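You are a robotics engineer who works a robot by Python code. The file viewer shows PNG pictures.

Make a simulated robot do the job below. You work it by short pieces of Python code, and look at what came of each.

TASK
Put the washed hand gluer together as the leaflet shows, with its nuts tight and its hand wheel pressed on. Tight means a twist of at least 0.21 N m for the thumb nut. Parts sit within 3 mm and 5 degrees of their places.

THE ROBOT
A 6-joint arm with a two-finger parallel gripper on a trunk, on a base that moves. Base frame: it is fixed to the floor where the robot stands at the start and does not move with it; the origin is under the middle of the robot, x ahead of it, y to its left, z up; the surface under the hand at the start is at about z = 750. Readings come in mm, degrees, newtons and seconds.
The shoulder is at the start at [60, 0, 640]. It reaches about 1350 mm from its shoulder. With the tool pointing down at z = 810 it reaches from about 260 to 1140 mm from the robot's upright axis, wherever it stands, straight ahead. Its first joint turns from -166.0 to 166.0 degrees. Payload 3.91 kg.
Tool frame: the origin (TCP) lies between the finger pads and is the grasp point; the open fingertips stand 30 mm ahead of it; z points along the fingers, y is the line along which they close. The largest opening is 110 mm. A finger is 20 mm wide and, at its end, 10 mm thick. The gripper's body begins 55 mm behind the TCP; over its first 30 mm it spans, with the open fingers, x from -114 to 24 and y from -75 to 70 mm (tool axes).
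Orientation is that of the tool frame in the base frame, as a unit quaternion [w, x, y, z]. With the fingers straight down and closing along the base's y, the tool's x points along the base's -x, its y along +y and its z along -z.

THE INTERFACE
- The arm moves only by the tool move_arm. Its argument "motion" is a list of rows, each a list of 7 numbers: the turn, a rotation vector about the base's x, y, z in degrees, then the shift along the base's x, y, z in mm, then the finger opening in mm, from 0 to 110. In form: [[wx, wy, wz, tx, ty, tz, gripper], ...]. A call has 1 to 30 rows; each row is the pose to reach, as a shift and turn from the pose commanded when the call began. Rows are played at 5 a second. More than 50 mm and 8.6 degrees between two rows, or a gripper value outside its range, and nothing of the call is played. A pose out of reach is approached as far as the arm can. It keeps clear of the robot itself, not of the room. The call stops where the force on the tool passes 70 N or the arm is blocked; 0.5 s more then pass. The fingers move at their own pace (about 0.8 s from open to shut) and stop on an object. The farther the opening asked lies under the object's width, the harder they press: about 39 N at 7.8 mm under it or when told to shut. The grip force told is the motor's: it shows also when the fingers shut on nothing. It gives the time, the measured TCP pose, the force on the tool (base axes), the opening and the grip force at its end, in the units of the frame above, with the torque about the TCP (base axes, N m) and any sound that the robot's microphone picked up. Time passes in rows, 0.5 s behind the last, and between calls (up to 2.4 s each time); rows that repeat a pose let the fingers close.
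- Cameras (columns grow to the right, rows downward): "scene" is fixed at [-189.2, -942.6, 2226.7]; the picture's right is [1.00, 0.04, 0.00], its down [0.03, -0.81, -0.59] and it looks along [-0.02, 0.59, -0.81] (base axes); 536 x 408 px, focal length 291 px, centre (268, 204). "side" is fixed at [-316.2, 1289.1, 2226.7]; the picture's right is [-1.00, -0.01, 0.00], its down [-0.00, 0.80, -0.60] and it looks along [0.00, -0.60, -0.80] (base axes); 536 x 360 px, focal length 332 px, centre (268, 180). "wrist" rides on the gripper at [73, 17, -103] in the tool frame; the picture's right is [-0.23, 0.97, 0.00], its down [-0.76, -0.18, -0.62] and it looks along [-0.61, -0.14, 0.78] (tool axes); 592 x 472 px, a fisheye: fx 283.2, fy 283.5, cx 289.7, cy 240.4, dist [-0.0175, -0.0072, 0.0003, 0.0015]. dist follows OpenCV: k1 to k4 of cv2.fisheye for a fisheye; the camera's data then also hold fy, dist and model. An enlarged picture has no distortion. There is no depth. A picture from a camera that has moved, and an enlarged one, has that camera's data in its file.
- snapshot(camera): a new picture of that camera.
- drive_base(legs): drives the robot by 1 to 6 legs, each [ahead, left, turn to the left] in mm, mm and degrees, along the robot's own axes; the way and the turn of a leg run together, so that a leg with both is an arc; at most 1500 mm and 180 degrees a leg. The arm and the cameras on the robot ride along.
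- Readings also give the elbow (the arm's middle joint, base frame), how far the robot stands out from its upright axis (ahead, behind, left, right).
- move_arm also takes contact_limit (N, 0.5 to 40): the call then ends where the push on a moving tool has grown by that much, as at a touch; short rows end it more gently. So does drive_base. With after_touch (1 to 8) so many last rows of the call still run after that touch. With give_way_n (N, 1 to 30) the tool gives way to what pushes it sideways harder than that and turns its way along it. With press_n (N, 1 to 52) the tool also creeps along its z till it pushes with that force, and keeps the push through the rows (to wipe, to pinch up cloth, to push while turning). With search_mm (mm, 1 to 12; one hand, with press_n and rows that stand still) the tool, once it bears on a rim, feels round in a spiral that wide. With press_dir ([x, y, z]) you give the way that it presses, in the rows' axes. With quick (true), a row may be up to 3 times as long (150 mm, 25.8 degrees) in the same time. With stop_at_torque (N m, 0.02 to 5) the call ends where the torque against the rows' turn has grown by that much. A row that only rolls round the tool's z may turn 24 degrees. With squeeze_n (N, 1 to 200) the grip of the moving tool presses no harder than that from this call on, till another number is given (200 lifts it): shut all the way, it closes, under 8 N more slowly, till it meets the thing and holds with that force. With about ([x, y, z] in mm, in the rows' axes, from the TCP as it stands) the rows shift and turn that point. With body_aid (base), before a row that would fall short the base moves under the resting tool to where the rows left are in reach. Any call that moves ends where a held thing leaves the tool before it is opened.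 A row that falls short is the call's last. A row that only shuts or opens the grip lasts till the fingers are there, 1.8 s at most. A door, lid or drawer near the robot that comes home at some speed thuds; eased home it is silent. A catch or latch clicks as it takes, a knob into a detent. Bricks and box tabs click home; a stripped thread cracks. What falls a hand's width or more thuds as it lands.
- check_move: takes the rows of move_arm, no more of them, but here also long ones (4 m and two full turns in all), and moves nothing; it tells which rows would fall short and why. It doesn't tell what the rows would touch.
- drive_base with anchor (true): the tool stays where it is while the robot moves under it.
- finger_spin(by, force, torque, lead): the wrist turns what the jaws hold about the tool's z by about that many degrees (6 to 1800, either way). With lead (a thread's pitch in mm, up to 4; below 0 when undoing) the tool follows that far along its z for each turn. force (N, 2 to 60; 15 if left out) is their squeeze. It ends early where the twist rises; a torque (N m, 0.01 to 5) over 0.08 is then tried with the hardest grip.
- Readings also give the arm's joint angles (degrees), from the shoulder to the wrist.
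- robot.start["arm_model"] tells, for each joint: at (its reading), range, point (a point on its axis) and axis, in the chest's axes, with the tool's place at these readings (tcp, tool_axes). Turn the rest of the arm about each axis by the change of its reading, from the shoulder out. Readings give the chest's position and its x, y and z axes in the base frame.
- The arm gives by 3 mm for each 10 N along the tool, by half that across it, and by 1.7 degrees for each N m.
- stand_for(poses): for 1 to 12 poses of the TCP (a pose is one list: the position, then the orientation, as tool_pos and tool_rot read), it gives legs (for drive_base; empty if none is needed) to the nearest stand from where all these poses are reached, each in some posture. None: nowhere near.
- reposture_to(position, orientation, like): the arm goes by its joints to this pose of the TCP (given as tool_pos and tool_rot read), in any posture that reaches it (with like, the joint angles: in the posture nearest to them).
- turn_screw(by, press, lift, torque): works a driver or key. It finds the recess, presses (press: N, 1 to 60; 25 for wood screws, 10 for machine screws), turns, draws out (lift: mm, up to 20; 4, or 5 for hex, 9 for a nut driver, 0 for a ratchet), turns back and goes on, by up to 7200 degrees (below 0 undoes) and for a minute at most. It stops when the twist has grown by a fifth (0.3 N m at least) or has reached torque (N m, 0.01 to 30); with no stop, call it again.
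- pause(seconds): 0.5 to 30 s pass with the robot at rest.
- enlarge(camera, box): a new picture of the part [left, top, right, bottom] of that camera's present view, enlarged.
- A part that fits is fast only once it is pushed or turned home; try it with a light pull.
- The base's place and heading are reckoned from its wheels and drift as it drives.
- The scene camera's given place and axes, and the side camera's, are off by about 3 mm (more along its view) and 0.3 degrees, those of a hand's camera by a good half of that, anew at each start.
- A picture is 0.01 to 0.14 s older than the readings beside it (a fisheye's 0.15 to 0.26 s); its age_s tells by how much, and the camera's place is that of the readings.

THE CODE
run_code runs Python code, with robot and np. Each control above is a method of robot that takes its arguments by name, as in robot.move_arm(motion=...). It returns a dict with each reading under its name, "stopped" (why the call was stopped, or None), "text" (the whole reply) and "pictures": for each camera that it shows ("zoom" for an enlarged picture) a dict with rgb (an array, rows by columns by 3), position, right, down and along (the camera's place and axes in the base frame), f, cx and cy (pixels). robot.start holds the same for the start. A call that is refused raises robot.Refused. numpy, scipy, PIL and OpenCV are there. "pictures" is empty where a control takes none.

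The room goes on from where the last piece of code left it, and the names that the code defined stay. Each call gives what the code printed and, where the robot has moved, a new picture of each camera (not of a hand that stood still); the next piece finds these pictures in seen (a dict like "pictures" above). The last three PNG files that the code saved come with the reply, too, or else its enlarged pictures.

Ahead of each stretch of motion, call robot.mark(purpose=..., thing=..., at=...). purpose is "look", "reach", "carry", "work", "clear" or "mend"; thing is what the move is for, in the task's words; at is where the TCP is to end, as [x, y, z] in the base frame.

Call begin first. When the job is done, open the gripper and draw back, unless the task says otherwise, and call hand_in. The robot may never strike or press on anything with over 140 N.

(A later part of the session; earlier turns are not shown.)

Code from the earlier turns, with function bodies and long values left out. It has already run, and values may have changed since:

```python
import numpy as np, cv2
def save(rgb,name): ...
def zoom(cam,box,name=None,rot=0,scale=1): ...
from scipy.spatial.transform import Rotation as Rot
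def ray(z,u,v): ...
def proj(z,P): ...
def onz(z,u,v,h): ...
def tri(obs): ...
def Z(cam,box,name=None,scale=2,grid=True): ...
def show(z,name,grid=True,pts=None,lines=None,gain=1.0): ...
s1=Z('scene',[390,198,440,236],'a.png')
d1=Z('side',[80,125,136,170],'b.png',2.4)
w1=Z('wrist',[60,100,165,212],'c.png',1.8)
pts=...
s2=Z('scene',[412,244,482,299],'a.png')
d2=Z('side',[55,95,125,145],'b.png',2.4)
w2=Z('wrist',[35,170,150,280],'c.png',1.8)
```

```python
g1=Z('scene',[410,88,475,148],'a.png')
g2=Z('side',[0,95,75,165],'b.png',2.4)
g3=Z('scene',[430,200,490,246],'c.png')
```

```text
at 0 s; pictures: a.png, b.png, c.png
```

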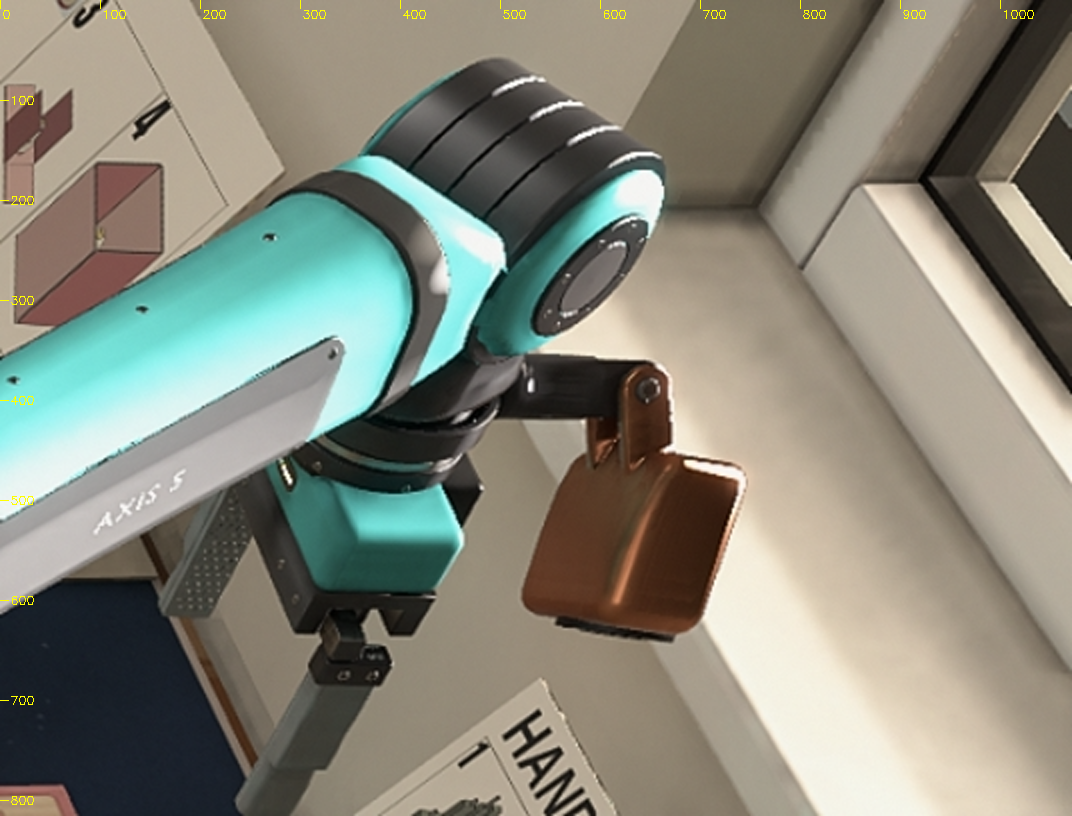

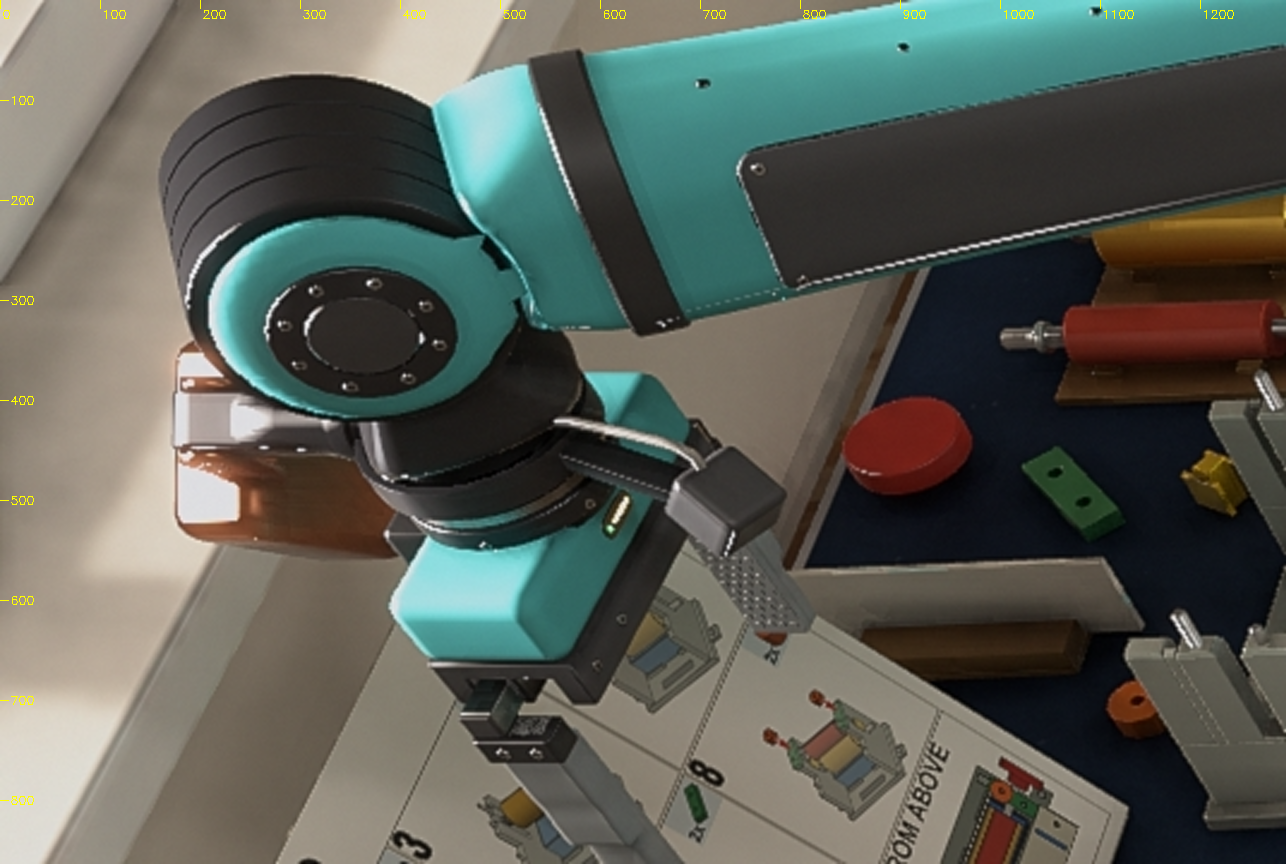

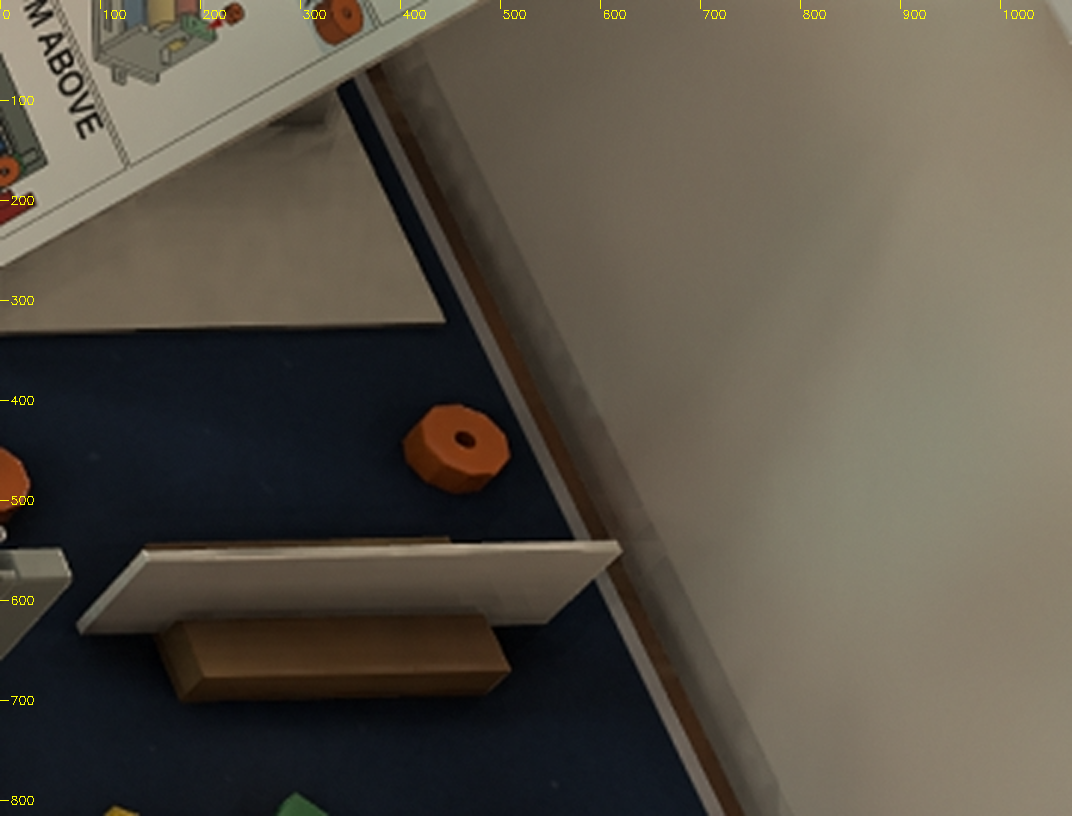

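```python
def onp(z,u,v,ax,h):
    o,d=ray(z,u,v); return o+d*(h-o[ax])/d[ax]
T=np.array([606.0, 330.2, 1151.8])
print('finger near tip',onp(g1,238,805,1,330.2-65)-T, 'far tip',onp(g1,162,612,1,330.2+55)-T,onp(g1,205,615,1,330.2+55)-T)
print('rail',onp(g1,297,633,1,330.2-70)-T,onp(g1,413,634,1,330.2-70)-T)
for yy in (-20,-30,-40):
    print(yy,[ (onp(g1,u,v,1,330.2+yy)-T).round(0) for u,v in [(525,610),(690,632),(745,470),(560,630),(672,641),(648,389)]])
for yy in (20,30,40):
    print(yy,[ (onp(g2,u,v,1,330.2+yy)-T).round(0) for u,v in [(178,525),(395,557),(178,480),(180,345)]])
print('cam',[ (onp(g2,u,v,1,330.2+30)-T).round(0) for u,v in [(728,555),(668,505),(785,510)]])
s0=robot.start['pictures']['scene']; d0=robot.start['pictures']['side']; w0=robot.start['pictures']['wrist']
sa=Z('scene',[380,110,536,320],'a.png',2.4)
da=Z('side',[0,60,150,260],'b.png',2.6)
```

```text
finger near tip [ -9.72 -65.   -20.41] far tip [ -7.44  55.   -23.71] [ 10.78  55.   -24.75]
rail [-27.37 -70.    71.22] [ 15.82 -70.    72.08]
-20 [array([ 87., -20.,  44.]), array([155., -20.,  35.]), array([136., -20., 112.]), array([105., -20.,  34.]), array([151., -20.,  30.]), array([ 82., -20., 148.])]
-30 [array([ 80., -30.,  52.]), array([148., -30.,  43.]), array([129., -30., 120.]), array([ 98., -30.,  42.]), array([143., -30.,  38.]), array([ 75., -30., 155.])]
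-40 [array([ 73., -40.,  60.]), array([140., -40.,  51.]), array([121., -40., 128.]), array([ 91., -40.,  51.]), array([136., -40.,  47.]), array([ 68., -40., 163.])]
20 [array([107.,  20., 108.]), array([44., 20., 93.]), array([ 94.,  20., 129.]), array([ 58.,  20., 188.])]
30 [array([ 96.,  30., 118.]), array([ 34.,  30., 104.]), array([ 84.,  30., 139.]), array([ 47.,  30., 197.])]
40 [array([ 85.,  40., 129.]), array([ 24.,  40., 114.]), array([ 73.,  40., 149.]), array([ 37.,  40., 207.])]
cam [array([-76.,  30., 105.]), array([-68.,  30., 128.]), array([-105.,   30.,  126.])]
at 0 s; pictures: a.png, b.png
```

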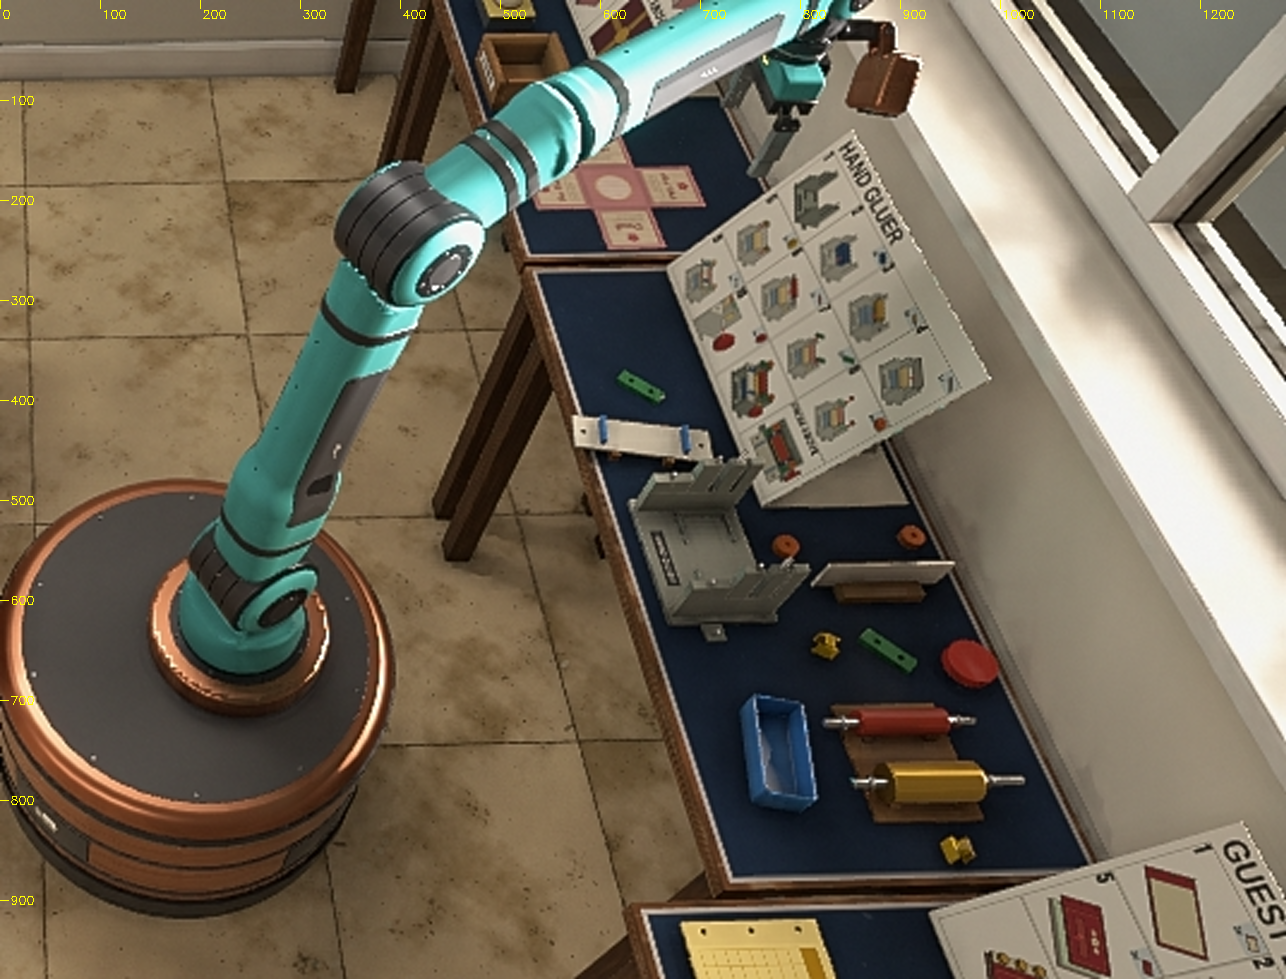

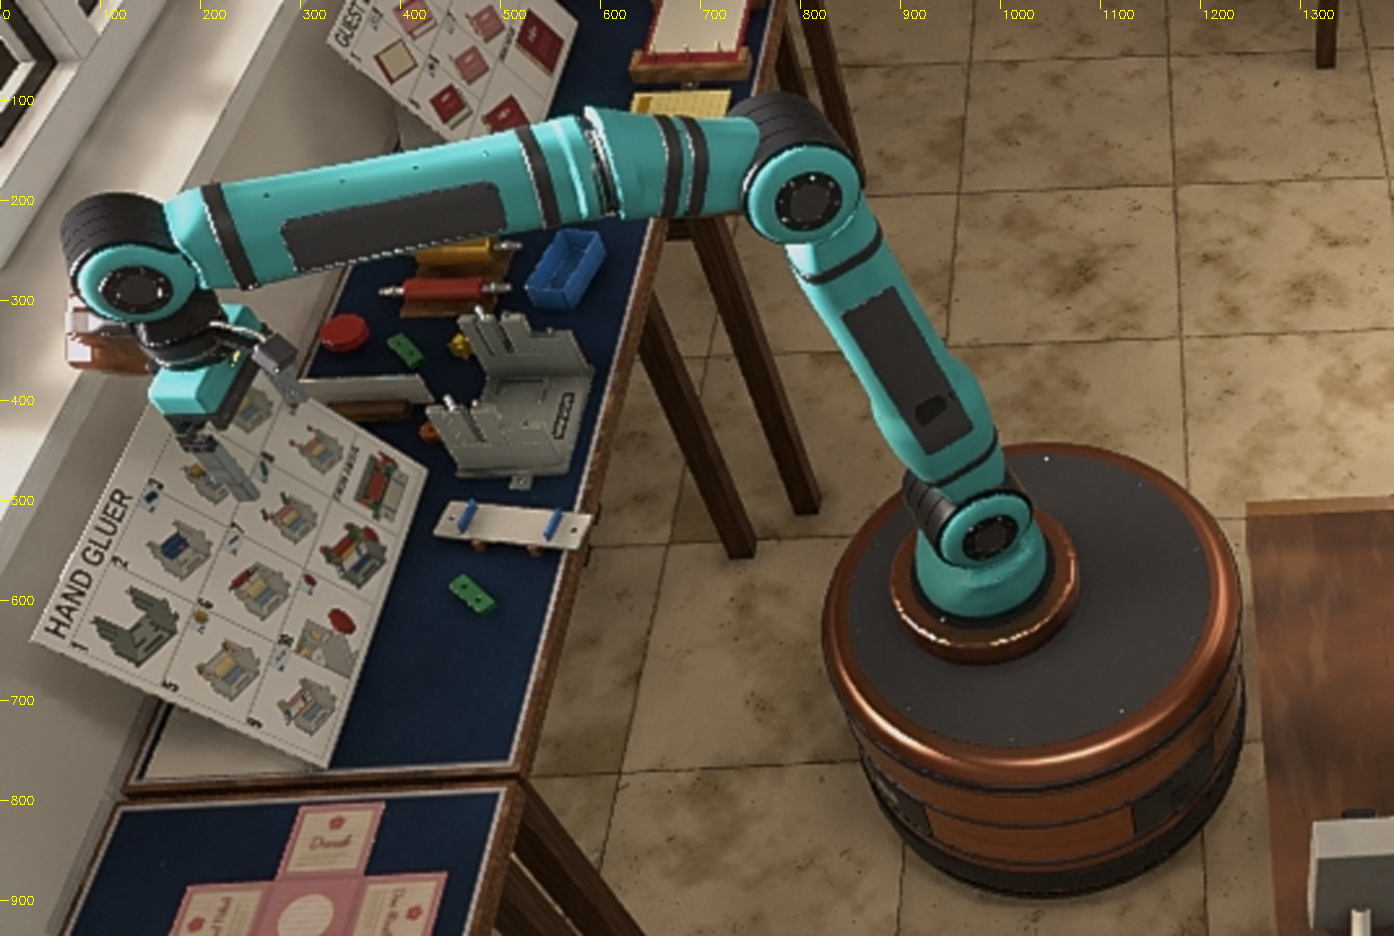

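```python
from scipy.optimize import least_squares
def q2R(q): return Rot.from_quat([q[1],q[2],q[3],q[0]])
def R2q(R):
    q=R.as_quat(); return [q[3],q[0],q[1],q[2]]
def camtype(z):
    p=np.array(z['position'])
    if p[2]>2000: return 'scene' if p[1]<0 else 'side'
    return 'wrist'
CORR={'scene':np.zeros(6),'side':np.zeros(6),'wrist':np.zeros(6)}
def fix(z,C=None):
    C=C or CORR; c=C[camtype(z)]
    M=np.stack([z['right'],z['down'],z['along']],1)
    u_,s_,v_=np.linalg.svd(M); M=u_@v_
    M2=M@Rot.from_rotvec(np.radians(c[3:])).as_matrix()
    o=dict(z); o['position']=np.array(z['position'])+M@c[:3]; o['right'],o['down'],o['along']=M2[:,0],M2[:,1],M2[:,2]
    return o
OBS=[]  # name, z(no rgb), u, v, sigma_mm
def lite(z): return {k:v for k,v in z.items() if k!='rgb'}
def obs(name,z,u,v,s=0.5): OBS.append((name,lite(z),u,v,s))
for k,(a,b,c) in pts.items():
    obs(k,s1,*a); obs(k,d1,*b); obs(k,w1,*c)
PT={}
ZPRIOR={}
def BA(verbose=True):
    names=sorted(set(o[0] for o in OBS)); names=[n for n in names if sum(o[0]==n for o in OBS)>1]
    ob=[o for o in OBS if o[0] in names]
    P0=np.array([tri([(fix(o[1]),o[2],o[3]) for o in ob if o[0]==n])[0] for n in names])
    loc=[]
    for n,z,u,v,s in ob:
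        M=np.stack([z['right'],z['down'],z['along']],1); u_,s_,v_=np.linalg.svd(M); M=u_@v_
        zz=dict(z); zz['right'],zz['down'],zz['along']=np.eye(3)
        loc.append((M,ray(zz,u,v)[1]))
    Ms=np.array([l[0] for l in loc]); ds=np.array([l[1] for l in loc]); os_=np.array([o[1]['position'] for o in ob],float)
    ci=np.array([['scene','side','wrist'].index(camtype(o[1])) for o in ob]); pi=np.array([names.index(o[0]) for o in ob]); ss=np.array([o[4] for o in ob])
    sig=np.array([[3,3,5,.3,.3,.3],[3,3,5,.3,.3,.3],[1.7,1.7,2.5,.17,.17,.17]])
    def f(x,full=False):
        c=x[:18].reshape(3,6); P=x[18:].reshape(-1,3)
        Rm=Rot.from_rotvec(np.radians(c[:,3:])).as_matrix()
        o=os_+np.einsum('nij,nj->ni',Ms,c[ci,:3]); d=np.einsum('nij,njk,nk->ni',Ms,Rm[ci],ds)
        e=np.cross(P[pi]-o,d)
        if full: return np.linalg.norm(e,axis=1)
        ex=[(P[names.index(n),2]-h)/s for n,(h,s) in ZPRIOR.items() if n in names]
        return np.concatenate([(e/ss[:,None]).ravel(),(c/sig).ravel(),ex])
    x0=np.concatenate([CORR['scene'],CORR['side'],CORR['wrist'],P0.ravel()])
    r=least_squares(f,x0,loss='soft_l1',f_scale=2.0)
    for i,k in enumerate(['scene','side','wrist']): CORR[k]=r.x[6*i:6*i+6].copy()
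    e=f(r.x,True)
    for i,n in enumerate(names):
        PT[n]=r.x[18+3*i:21+3*i].copy()
        if verbose: print(n,PT[n].round(1),e[pi==i].round(1))
    print(CORR)
# more ties
obs('cap2a',s2,555,53); obs('cap2a',d2,604,703); obs('cap2a',w2,865,582)
obs('cap2b',s2,629,103); obs('cap2b',d2,565,661); obs('cap2b',w2,856,624)
obs('redA',s2,388,313); obs('redA',d2,972,458); obs('redA',w2,457,459,1)
obs('yelA',s2,474,504); obs('yelA',d2,1012,303); obs('yelA',w2,307,511,1)
obs('leafBR',sa,762,506,2); obs('leafBR',da,428,468,2)
obs('leafBL',sa,667,268,2); obs('leafBL',da,325,768,2)
obs('leafTL',sa,852,130,2); obs('leafTL',da,30,640,2)
obs('ftL',s1,439,161); 
BA()
fa=fix(sa)
print('leaf TR',onz(fa,990,378,PT['leafTL'][2]))
print('table corners',onz(fa,1095,868,750),onz(fa,722,895,750),onz(fa,523,268,750))
for h in (900,950,1000,1050): print('sill',h,onz(fa,1286,790,h),onz(fa,900,140,h),onz(fix(da),0,530,h),onz(fix(da),260,75,h))
```

```text
Lpin [599.3  43.3 873.3] [0.4 0.1 0.4]
Lstud [628.3  44.9 884.9] [0.  0.1 0.1]
Ltp [557.1  40.5 840.3] [0.1 0.2 0.2]
Rpin [ 608.4 -108.3  873.2] [0.1 0.3 0.2]
Rstud [ 637.3 -106.7  885.1] [0.2 0.5 0.4]
Rtp [ 566.2 -111.2  840.1] [0.5 0.2 0.6]
cap2a [ 784.6 -142.6  763.3] [0.  0.1 0.1]
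cap2b [ 805.2 -162.8  763.5] [0.1 0.1 0.1]
leafBL [677.5 468.9 757.9] [0.1 0.1]
leafBR [700.8  49.8 760.9] [0. 0.]
leafTL [ 826.   479.4 1016.8] [0.4 0.4]
nut1 [714.5 -10.1 764.8] [0.1 0.  0. ]
redA [ 683.5 -256.8  774.3] [0.1 0.2 0.9]
yelA [ 687.5 -331.5  781.8] [0.2 0.1 0.8]
{'scene': array([-0.59, -0.17,  1.03, -0.02, -0.25, -0.08]), 'side': array([-0.06,  1.05,  0.04, -0.08,  0.25, -0.05]), 'wrist': array([-0.32,  0.37, -0.1 , -0.03,  0.11, -0.01])}
leaf TR [ 851.42   62.1  1016.8 ]
table corners [ 941.09 -405.66  750.  ] [ 527.18 -451.21  750.  ] [469.72 468.49 750.  ]
sill 900 [1052.67 -371.68  900.  ] [985.66 597.33 900.  ] [1037.34  258.18  900.  ] [1068.52 -546.67  900.  ]
sill 950 [1005.82 -393.18  950.  ] [941.34 539.29 950.  ] [986.31 297.08 950.  ] [1016.31 -477.42  950.  ]
sill 1000 [ 958.96 -414.68 1000.  ] [ 897.01  481.25 1000.  ] [ 935.27  335.98 1000.  ] [ 964.1  -408.17 1000.  ]
sill 1050 [ 912.11 -436.18 1050.  ] [ 852.69  423.21 1050.  ] [ 884.24  374.89 1050.  ] [ 911.88 -338.92 1050.  ]
at 0 s; pictures: none, as the robot has not moved
```

```python
G1,G2=fix(g1),fix(g2)
print('hinge',tri([(G1,650,366),(G2,190,384)])[0]-T,tri([(G1,650,366),(G2,190,384)])[1])
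print('finger near tip',onp(G1,238,805,1,330.2-65)-T, 'far tip',onp(G1,162,612,1,330.2+55)-T,onp(G1,205,615,1,330.2+55)-T)
print('far tip side',onp(G2,808,630,1,330.2-55)-T,onp(G2,762,632,1,330.2-55)-T)
print('rail',onp(G1,297,633,1,330.2-70)-T,onp(G1,413,634,1,330.2-70)-T, onp(G2,590,702,1,330.2+70)-T)
P,e=tri([(G1,742,466),(G2,180,347)]);print('top outer -y corner',P-T,e)
for yy in (-45,-55,-65):
    print(yy,[ (onp(G1,u,v,1,330.2+yy)-T).round(0) for u,v in [(525,610),(690,632),(745,470),(560,630),(672,641),(648,389)]])
for yy in (-10,0,10):
    print(yy,[ (onp(G2,u,v,1,330.2+yy)-T).round(0) for u,v in [(178,525),(395,557),(178,480),(180,345)]])
S2,D2,W2=fix(s2),fix(d2),fix(w2)
print('tray top corners')
print(tri([(S2,168,226),(D2,1165,466),(W2,293,285)]))
print(tri([(S2,315,250),(D2,1029,456),(W2,393,409)]))
print(tri([(S2,361,553),(D2,1160,240),(W2,122,428)]))
print(tri([(S2,200,527),(W2,3,305)]))
S1,D1,W1=fix(s1),fix(d1),fix(w1)
print('frame')
for n,o in {'L front-top outer':[(D1,797,505),(S1,218,294),(W1,650,368)],
 'L front-top inner':[(D1,803,478),(S1,232,329),(W1,607,380)],
 'R front-top inner':[(D1,903,137),(W1,218,535)],
 'R front-top outer':[(D1,910,110),(W1,186,546)],
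 'L rear-top outer':[(D1,321,446),(S1,724,219),(W1,877,822)],
 'L rear-top inner':[(D1,327,420),(S1,736,250),(W1,847,830)],
 'R rear-top inner':[(D1,451,72),(W1,482,943)],
 'L wall front bottom inner':[(S1,146,467)],
 'R wall front bottom inner':[(D1,976,290),(W1,394,476)],
 'rib R front corner':[(D1,812,300),(W1,510,611)],
 'rib R rear corner':[(D1,612,307),(W1,645,773)],
 'rib R front end':[(D1,786,402),(W1,614,572)],
 }.items():
    if len(o)>1: print(n,*tri(o))
```

```text
hinge [ 81.19  -1.56 143.9 ] [0.84 0.84]
finger near tip [-19.69 -65.   -21.05] far tip [-17.7   55.   -24.66] [  0.43  55.   -25.68]
far tip side [-13.7  -55.   -28.68] [  3.61 -55.   -29.87]
rail [-37.04 -70.    70.39] [  5.94 -70.    71.27] [-37.69  70.    72.18]
top outer -y corner [111.6  -36.99 126.66] [0.5 0.5]
-45 [array([ 59., -45.,  63.]), array([126., -45.,  55.]), array([107., -45., 131.]), array([ 77., -45.,  54.]), array([121., -45.,  50.]), array([ 55., -45., 165.])]
-55 [array([ 52., -55.,  72.]), array([118., -55.,  63.]), array([100., -55., 138.]), array([ 70., -55.,  62.]), array([114., -55.,  58.]), array([ 48., -55., 173.])]
-65 [array([ 45., -65.,  80.]), array([111., -65.,  71.]), array([ 93., -65., 146.]), array([ 63., -65.,  71.]), array([106., -65.,  67.]), array([ 41., -65., 180.])]
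-10 [array([134., -10.,  71.]), array([ 69., -10.,  56.]), array([121., -10.,  92.]), array([ 83., -10., 154.])]
0 [array([123.,  -0.,  81.]), array([59.,  0., 66.]), array([110.,   0., 102.]), array([ 73.,  -0., 163.])]
10 [array([112.,  10.,  92.]), array([49., 10., 77.]), array([100.,  10., 113.]), array([ 63.,  10., 173.])]
tray top corners
(array([ 602.61, -234.4 ,  791.48]), array([1.22, 1.31, 0.52]))
(array([ 653.45, -241.41,  791.06]), array([0.84, 1.49, 0.81]))
(array([ 636.25, -355.25,  791.75]), array([0.62, 0.53, 0.22]))
(array([ 584.58, -347.55,  791.09]), array([0.03, 0.03]))
frame
L front-top outer [536.    45.46 830.33] [1.42 0.16 1.36]
L front-top inner [536.62  33.76 830.97] [0.09 0.23 0.15]
R front-top inner [ 545.57 -107.65  829.64] [0.18 0.18]
R front-top outer [ 545.93 -118.36  830.68] [0.12 0.12]
L rear-top outer [659.03  51.75 863.41] [0.61 0.16 0.5 ]
L rear-top inner [659.61  41.68 863.71] [0.14 0.18 0.12]
R rear-top inner [ 668.8  -101.19  862.55] [0.24 0.24]
R wall front bottom inner [ 545.44 -106.25  763.09] [0.64 0.64]
rib R front corner [590.43 -93.66 771.91] [0.29 0.29]
rib R rear corner [652.17 -90.38 771.47] [0.49 0.49]
rib R front end [587.49 -51.43 770.19] [0.72 0.72]
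at 0 s; pictures: none, as the robot has not moved
```

```python
from scipy.spatial.transform import Slerp
R0=Rot.from_matrix(np.array([[-1,0,0],[0,1,0],[0,0,-1.]]))
def ori(psi,tilt=0,roll=0):
    # tilt>0: about the closing axis, the housing side (tool -x) rises, fingers point toward the housing side
    return Rot.from_euler('z',psi,degrees=True)*R0*Rot.from_euler('y',-tilt,degrees=True)*Rot.from_euler('x',roll,degrees=True)
print(ori(0,10).as_matrix(), robot.start['tool_rot'],robot.start['tool_pos'])
ST={'r':robot.start,'g':110.0}
def cur(): return np.array(ST['r']['tool_pos'],float),q2R(ST['r']['tool_rot'])
def rep(r,full=False):
    ST['r']=r
    R=q2R(r['tool_rot']); M=R.as_matrix()
    print('stop:',r['stopped'],'| t',r['clock'],'pos',np.round(r['tool_pos'],1),'z',M[:,2].round(3),'psi %.1f'%np.degrees(np.arctan2(-M[0,1],M[1,1])),'F',r['ft_force'],'T',r['ft_torque'],'gap',r['finger_gap'],'gf',r['gripper_force'],'J',np.round(r['joint angles'],0))
    extra=[l for l in r['text'].split('\n') if not any(l.startswith(k) for k in ('clock','tool_pos','tool_rot','ft_force','ft_torque','finger_gap','gripper_force','joint angles','elbow','robot x','stands out','chest'))]
    if extra: print('   ',extra)
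    return r
def plan(wps,v=40,w=7.5,ease=True,hold=0,smooth=True):
    """wps: list of (pos,R or None,grip or None); smooth path through them"""
    p0,Rc=cur(); Ps=[p0];Rs=[Rc];Gs=[ST['g']]
    for p,R,g in wps:
        Ps.append(np.array(p,float)); Rs.append(R if R is not None else Rs[-1]); Gs.append(g if g is not None else Gs[-1])
    Ps=np.array(Ps)
    vs=v if np.ndim(v) else [v]*len(wps)
    seg=[max(np.linalg.norm(Ps[i+1]-Ps[i])/vs[i],np.degrees((Rs[i+1]*Rs[i].inv()).magnitude())/w,1e-3) for i in range(len(wps))]
    S=np.concatenate([[0],np.cumsum(seg)]); L=S[-1]
    if ease and L>1.5:
        n=int(np.ceil(L+1.0)); st=np.ones(n); st[0]=0.55; st[-1]=0.45; s=np.cumsum(st)/st.sum()*L
    else:
        n=max(1,int(np.ceil(L))); s=np.arange(1,n+1)/n*L
    s=np.clip(s,0,L)
    sl=Slerp(S,Rot.concatenate(Rs)); rows=[]
    for t in s:
        p=np.array([np.interp(t,S,Ps[:,k]) for k in range(3)]); R=sl([t])[0]
        rows.append(list(np.degrees((R*Rc.inv()).as_rotvec()))+list(p-p0)+[float(np.interp(t,S,Gs))])
    rows+= [rows[-1]]*hold
    return [[float(round(x,3)) for x in r] for r in rows]
def go(wps,v=40,w=7.5,ease=True,hold=0,check=False,**kw):
    rows=plan(wps,v,w,ease,hold)
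    if check:
        print(len(rows),robot.check_move(motion=rows)['text']); return
    r=robot.move_arm(motion=rows,**kw); ST['g']=rows[-1][6]
    return rep(r)
def mark(p,t,at): robot.mark(purpose=p,thing=t,at=[float(round(x,1)) for x in at])
def boxof(cam,P,m=8,z0=None):
    z0=z0 or robot.snapshot(camera=cam)['pictures'][cam]
    q=np.atleast_2d(proj(fix(z0),P)); H,W=z0['rgb'].shape[:2]
    lo=q.min(0)-m; hi=q.max(0)+m
    return [max(0,lo[0]),max(0,lo[1]),min(W,hi[0]),min(H,hi[1])]
def ZP(cam,P,name,m=8,scale=1.8,r=None):
    P=np.atleast_2d(np.array(P,float))
    if r is not None:
        P=np.concatenate([P+np.array(d)*r for d in [(1,0,0),(-1,0,0),(0,1,0),(0,-1,0),(0,0,1),(0,0,-1)]])
    return Z(cam,boxof(cam,P,m),name,scale)
mark('reach','tray',[619,-292,810])
go([((620,30,1010),ori(-40,0),95)])
FP=np.array([PT[k] for k in ['Lpin','Lstud','Ltp','Rpin','Rstud','Rtp']]+[[660,52,863],[670,-112,863],[530,55,755],[540,-125,755]])
w3=ZP('wrist',FP,'a.png')
```

```text
[[-0.98  0.    0.17]
 [ 0.    1.    0.  ]
 [-0.17  0.   -0.98]] [-0.001, 0.0, 1.0, 0.0] [606.0, 330.2, 1151.8]
stop: None | t 3.6 pos [ 615.4   28.9 1008. ] z [ 0.  0. -1.] psi -40.2 F [-1.2, 0.4, 0.0] T [-0.01, 0.0, 0.03] gap 95.0 gf 0.0 J [ -3.  -4.   0. 101.   0.  83.  43.]
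    ["joints allow a turn about the tool's z of: [130.0, -210.0]"]
at 4 s; pictures: scene, wrist, side, a.png
```

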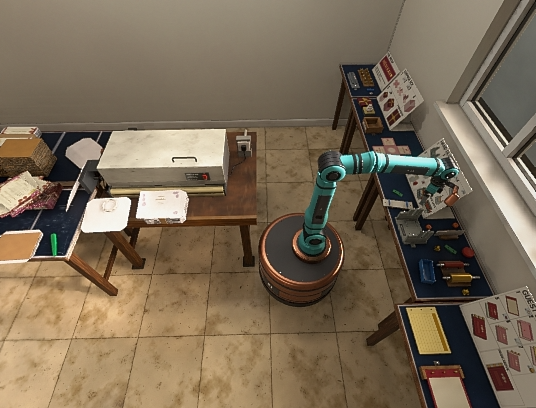

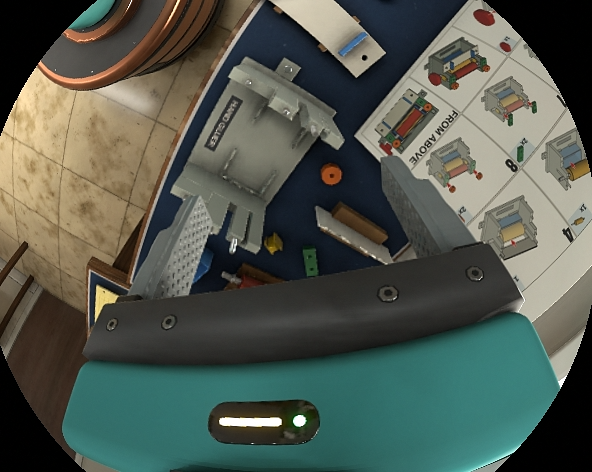

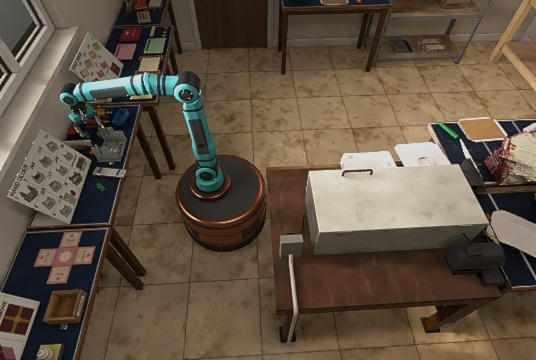

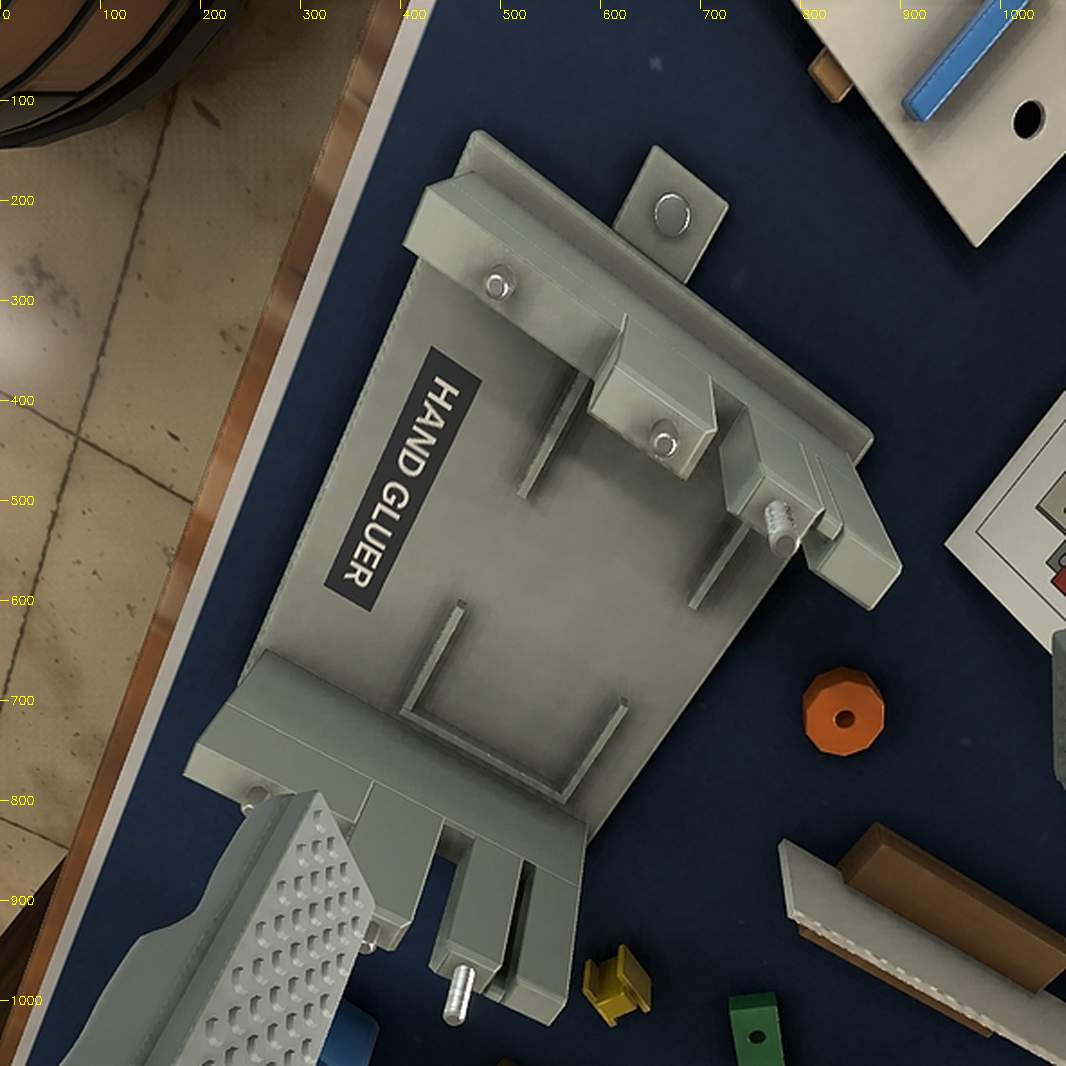

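```python
for n,(u,v) in {'Ltp':(496,286),'Lpin':(664,443),'Lstud':(784,543),'Rstud':(455,1016),'nut1':(845,718),'cap2a':(757,1037)}.items():
    print(n,proj(fix(w3),PT[n]).round(0),(u,v)); obs(n,w3,u,v,0.3)
obs('ftL',w3,1029,119,0.3)
obs('screwL',w3,673,214,0.3);obs('screwL',w1,932,463);obs('screwL',d1,703,723)
BA()
r=robot.pause(seconds=0.5) if False else None
z=zoom('wrist',[470,185,560,275],'a.png',1,1.6)
z=zoom('wrist',[365,80,455,170],'b.png',1,1.6)
z=zoom('wrist',[415,130,495,205],'c.png',1,1.6)
```

```text
Ltp [487. 287.] (496, 286)
Lpin [654. 442.] (664, 443)
Lstud [774. 542.] (784, 543)
Rstud [ 446. 1018.] (455, 1016)
nut1 [838. 718.] (845, 718)
cap2a [ 753. 1036.] (757, 1037)
Lpin [602.   42.3 872.9] [0.3 0.  0.4 0.1]
Lstud [631.   44.  884.5] [0.1 0.1 0.2 0.1]
Ltp [559.7  39.6 839.8] [0.1 0.3 0.2 0.1]
Rpin [ 611.3 -109.2  872.7] [0.1 0.3 0.2]
Rstud [ 640.3 -107.3  884.4] [0.1 0.9 0.1 0.3]
Rtp [ 569.1 -112.1  839.5] [0.4 0.2 0.6]
cap2a [ 787.8 -143.8  763. ] [0.1 0.3 0.2 0.2]
cap2b [ 808.4 -163.9  763. ] [0.1 0.1 0.2]
ftL [644.  136.5 769.7] [0. 0.]
leafBL [680.4 468.1 757.3] [0.1 0.1]
leafBR [703.9  48.9 760.4] [0. 0.]
leafTL [ 828.6  478.7 1016.7] [0.4 0.4]
nut1 [717.5 -11.  764.3] [0.1 0.1 0.2 0.1]
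redA [ 686.7 -257.9  773.7] [0.1 0.2 0.9]
screwL [585.4  67.8 759.8] [0.1 0.1 0.2]
yelA [ 690.7 -332.6  781.2] [0.2 0.1 1. ]
{'scene': array([-0.47, -0.12,  0.1 , -0.08, -0.19, -0.12]), 'side': array([-0.09,  1.  ,  1.35, -0.09,  0.17, -0.01]), 'wrist': array([-0.9 ,  1.53,  1.63, -0.11,  0.16, -0.05])}
at 4 s; pictures: a.png, b.png, c.png
```

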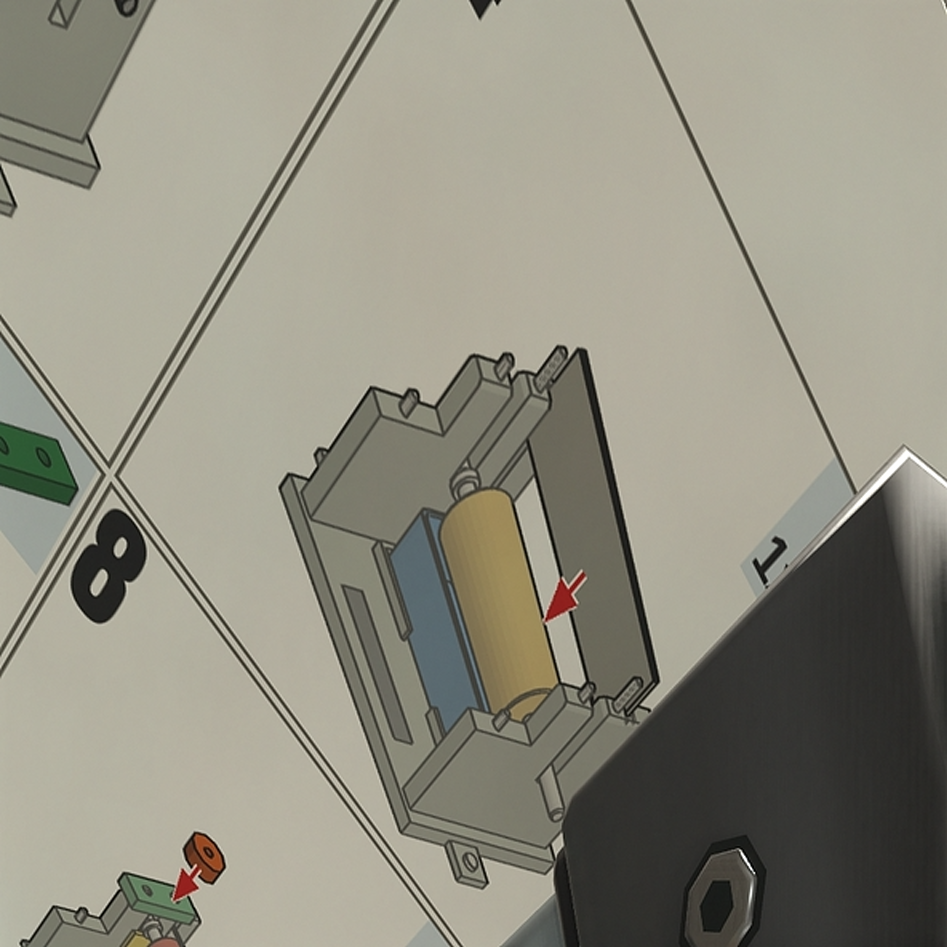

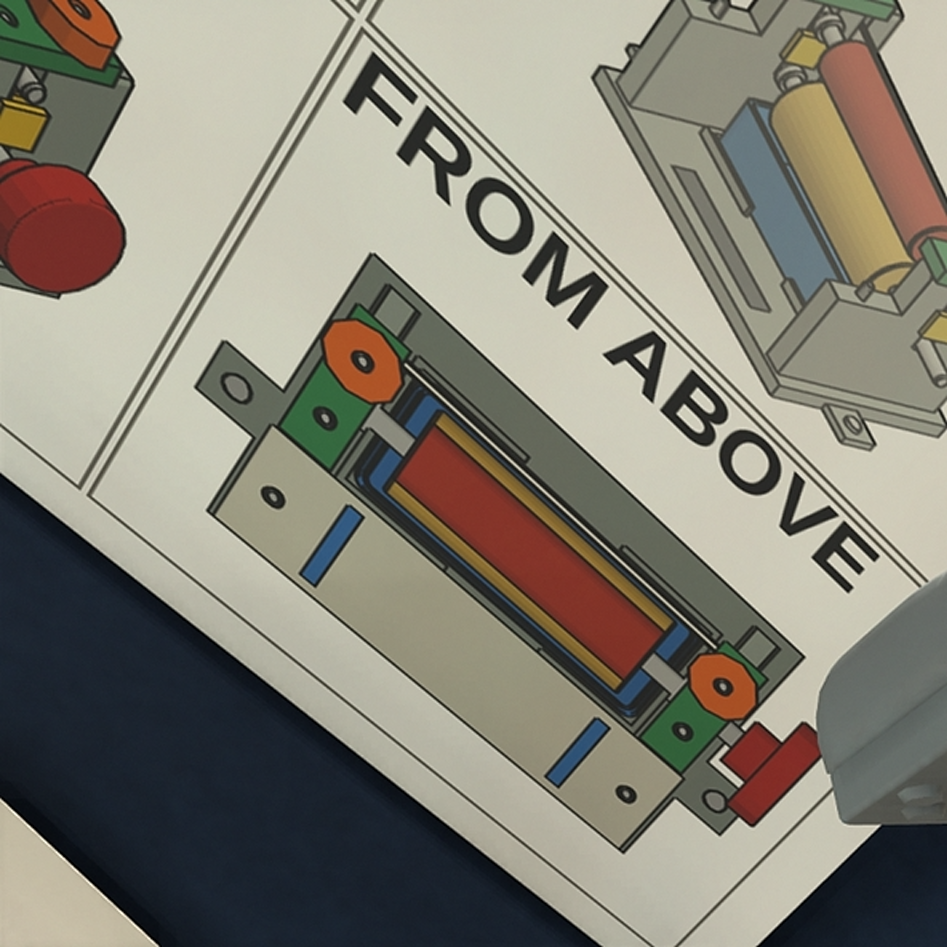

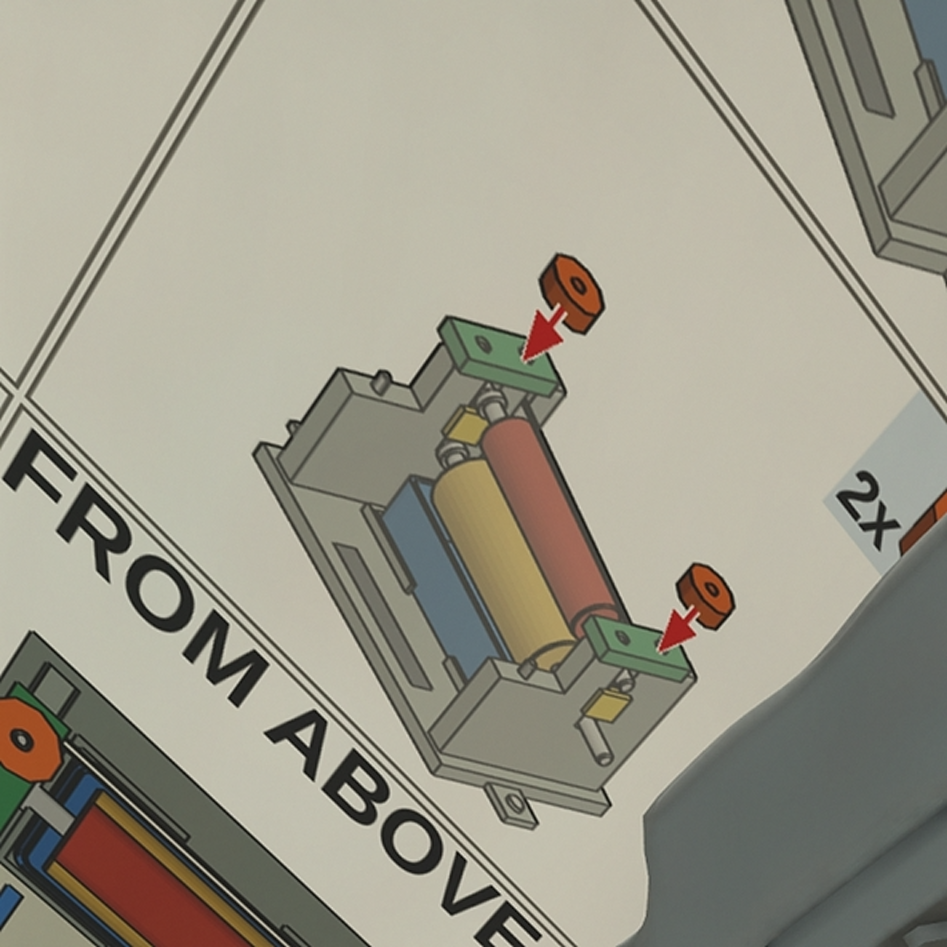

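```python
def gripshots(names=('a.png','b.png')):
    p,R=cur(); P=p+R.apply(np.array([[-130,0,-50],[-130,0,-170],[100,20,-120],[0,70,30],[0,-70,30],[0,0,-200]]))
    return ZP('scene',P,names[0],m=2,scale=2),ZP('side',P,names[1],m=2,scale=2.3)
ga,gb=gripshots(); Ta=cur()
go([((620,-125,970),ori(-80,5),85)])
w4=ZP('wrist',np.vstack([FP,[[700,-10,760]]]),'a.png',m=4)
gc,gd=gripshots(('b.png','c.png')); Tc=cur()
```

```text
stop: None | t 5.8 pos [ 622.4 -125.9  972.7] z [ 0.01 -0.08 -1.  ] psi -79.5 F [0.4, 0.1, -0.4] T [-0.02, -0.01, 0.0] gap 85.1 gf 0.2 J [ 11.  -2.   0. 103.  -4.  78.  69.]
    ["joints allow a turn about the tool's z of: [100.0, -240.0]"]
at 6 s; pictures: scene, wrist, side, a.png, b.png, c.png
```

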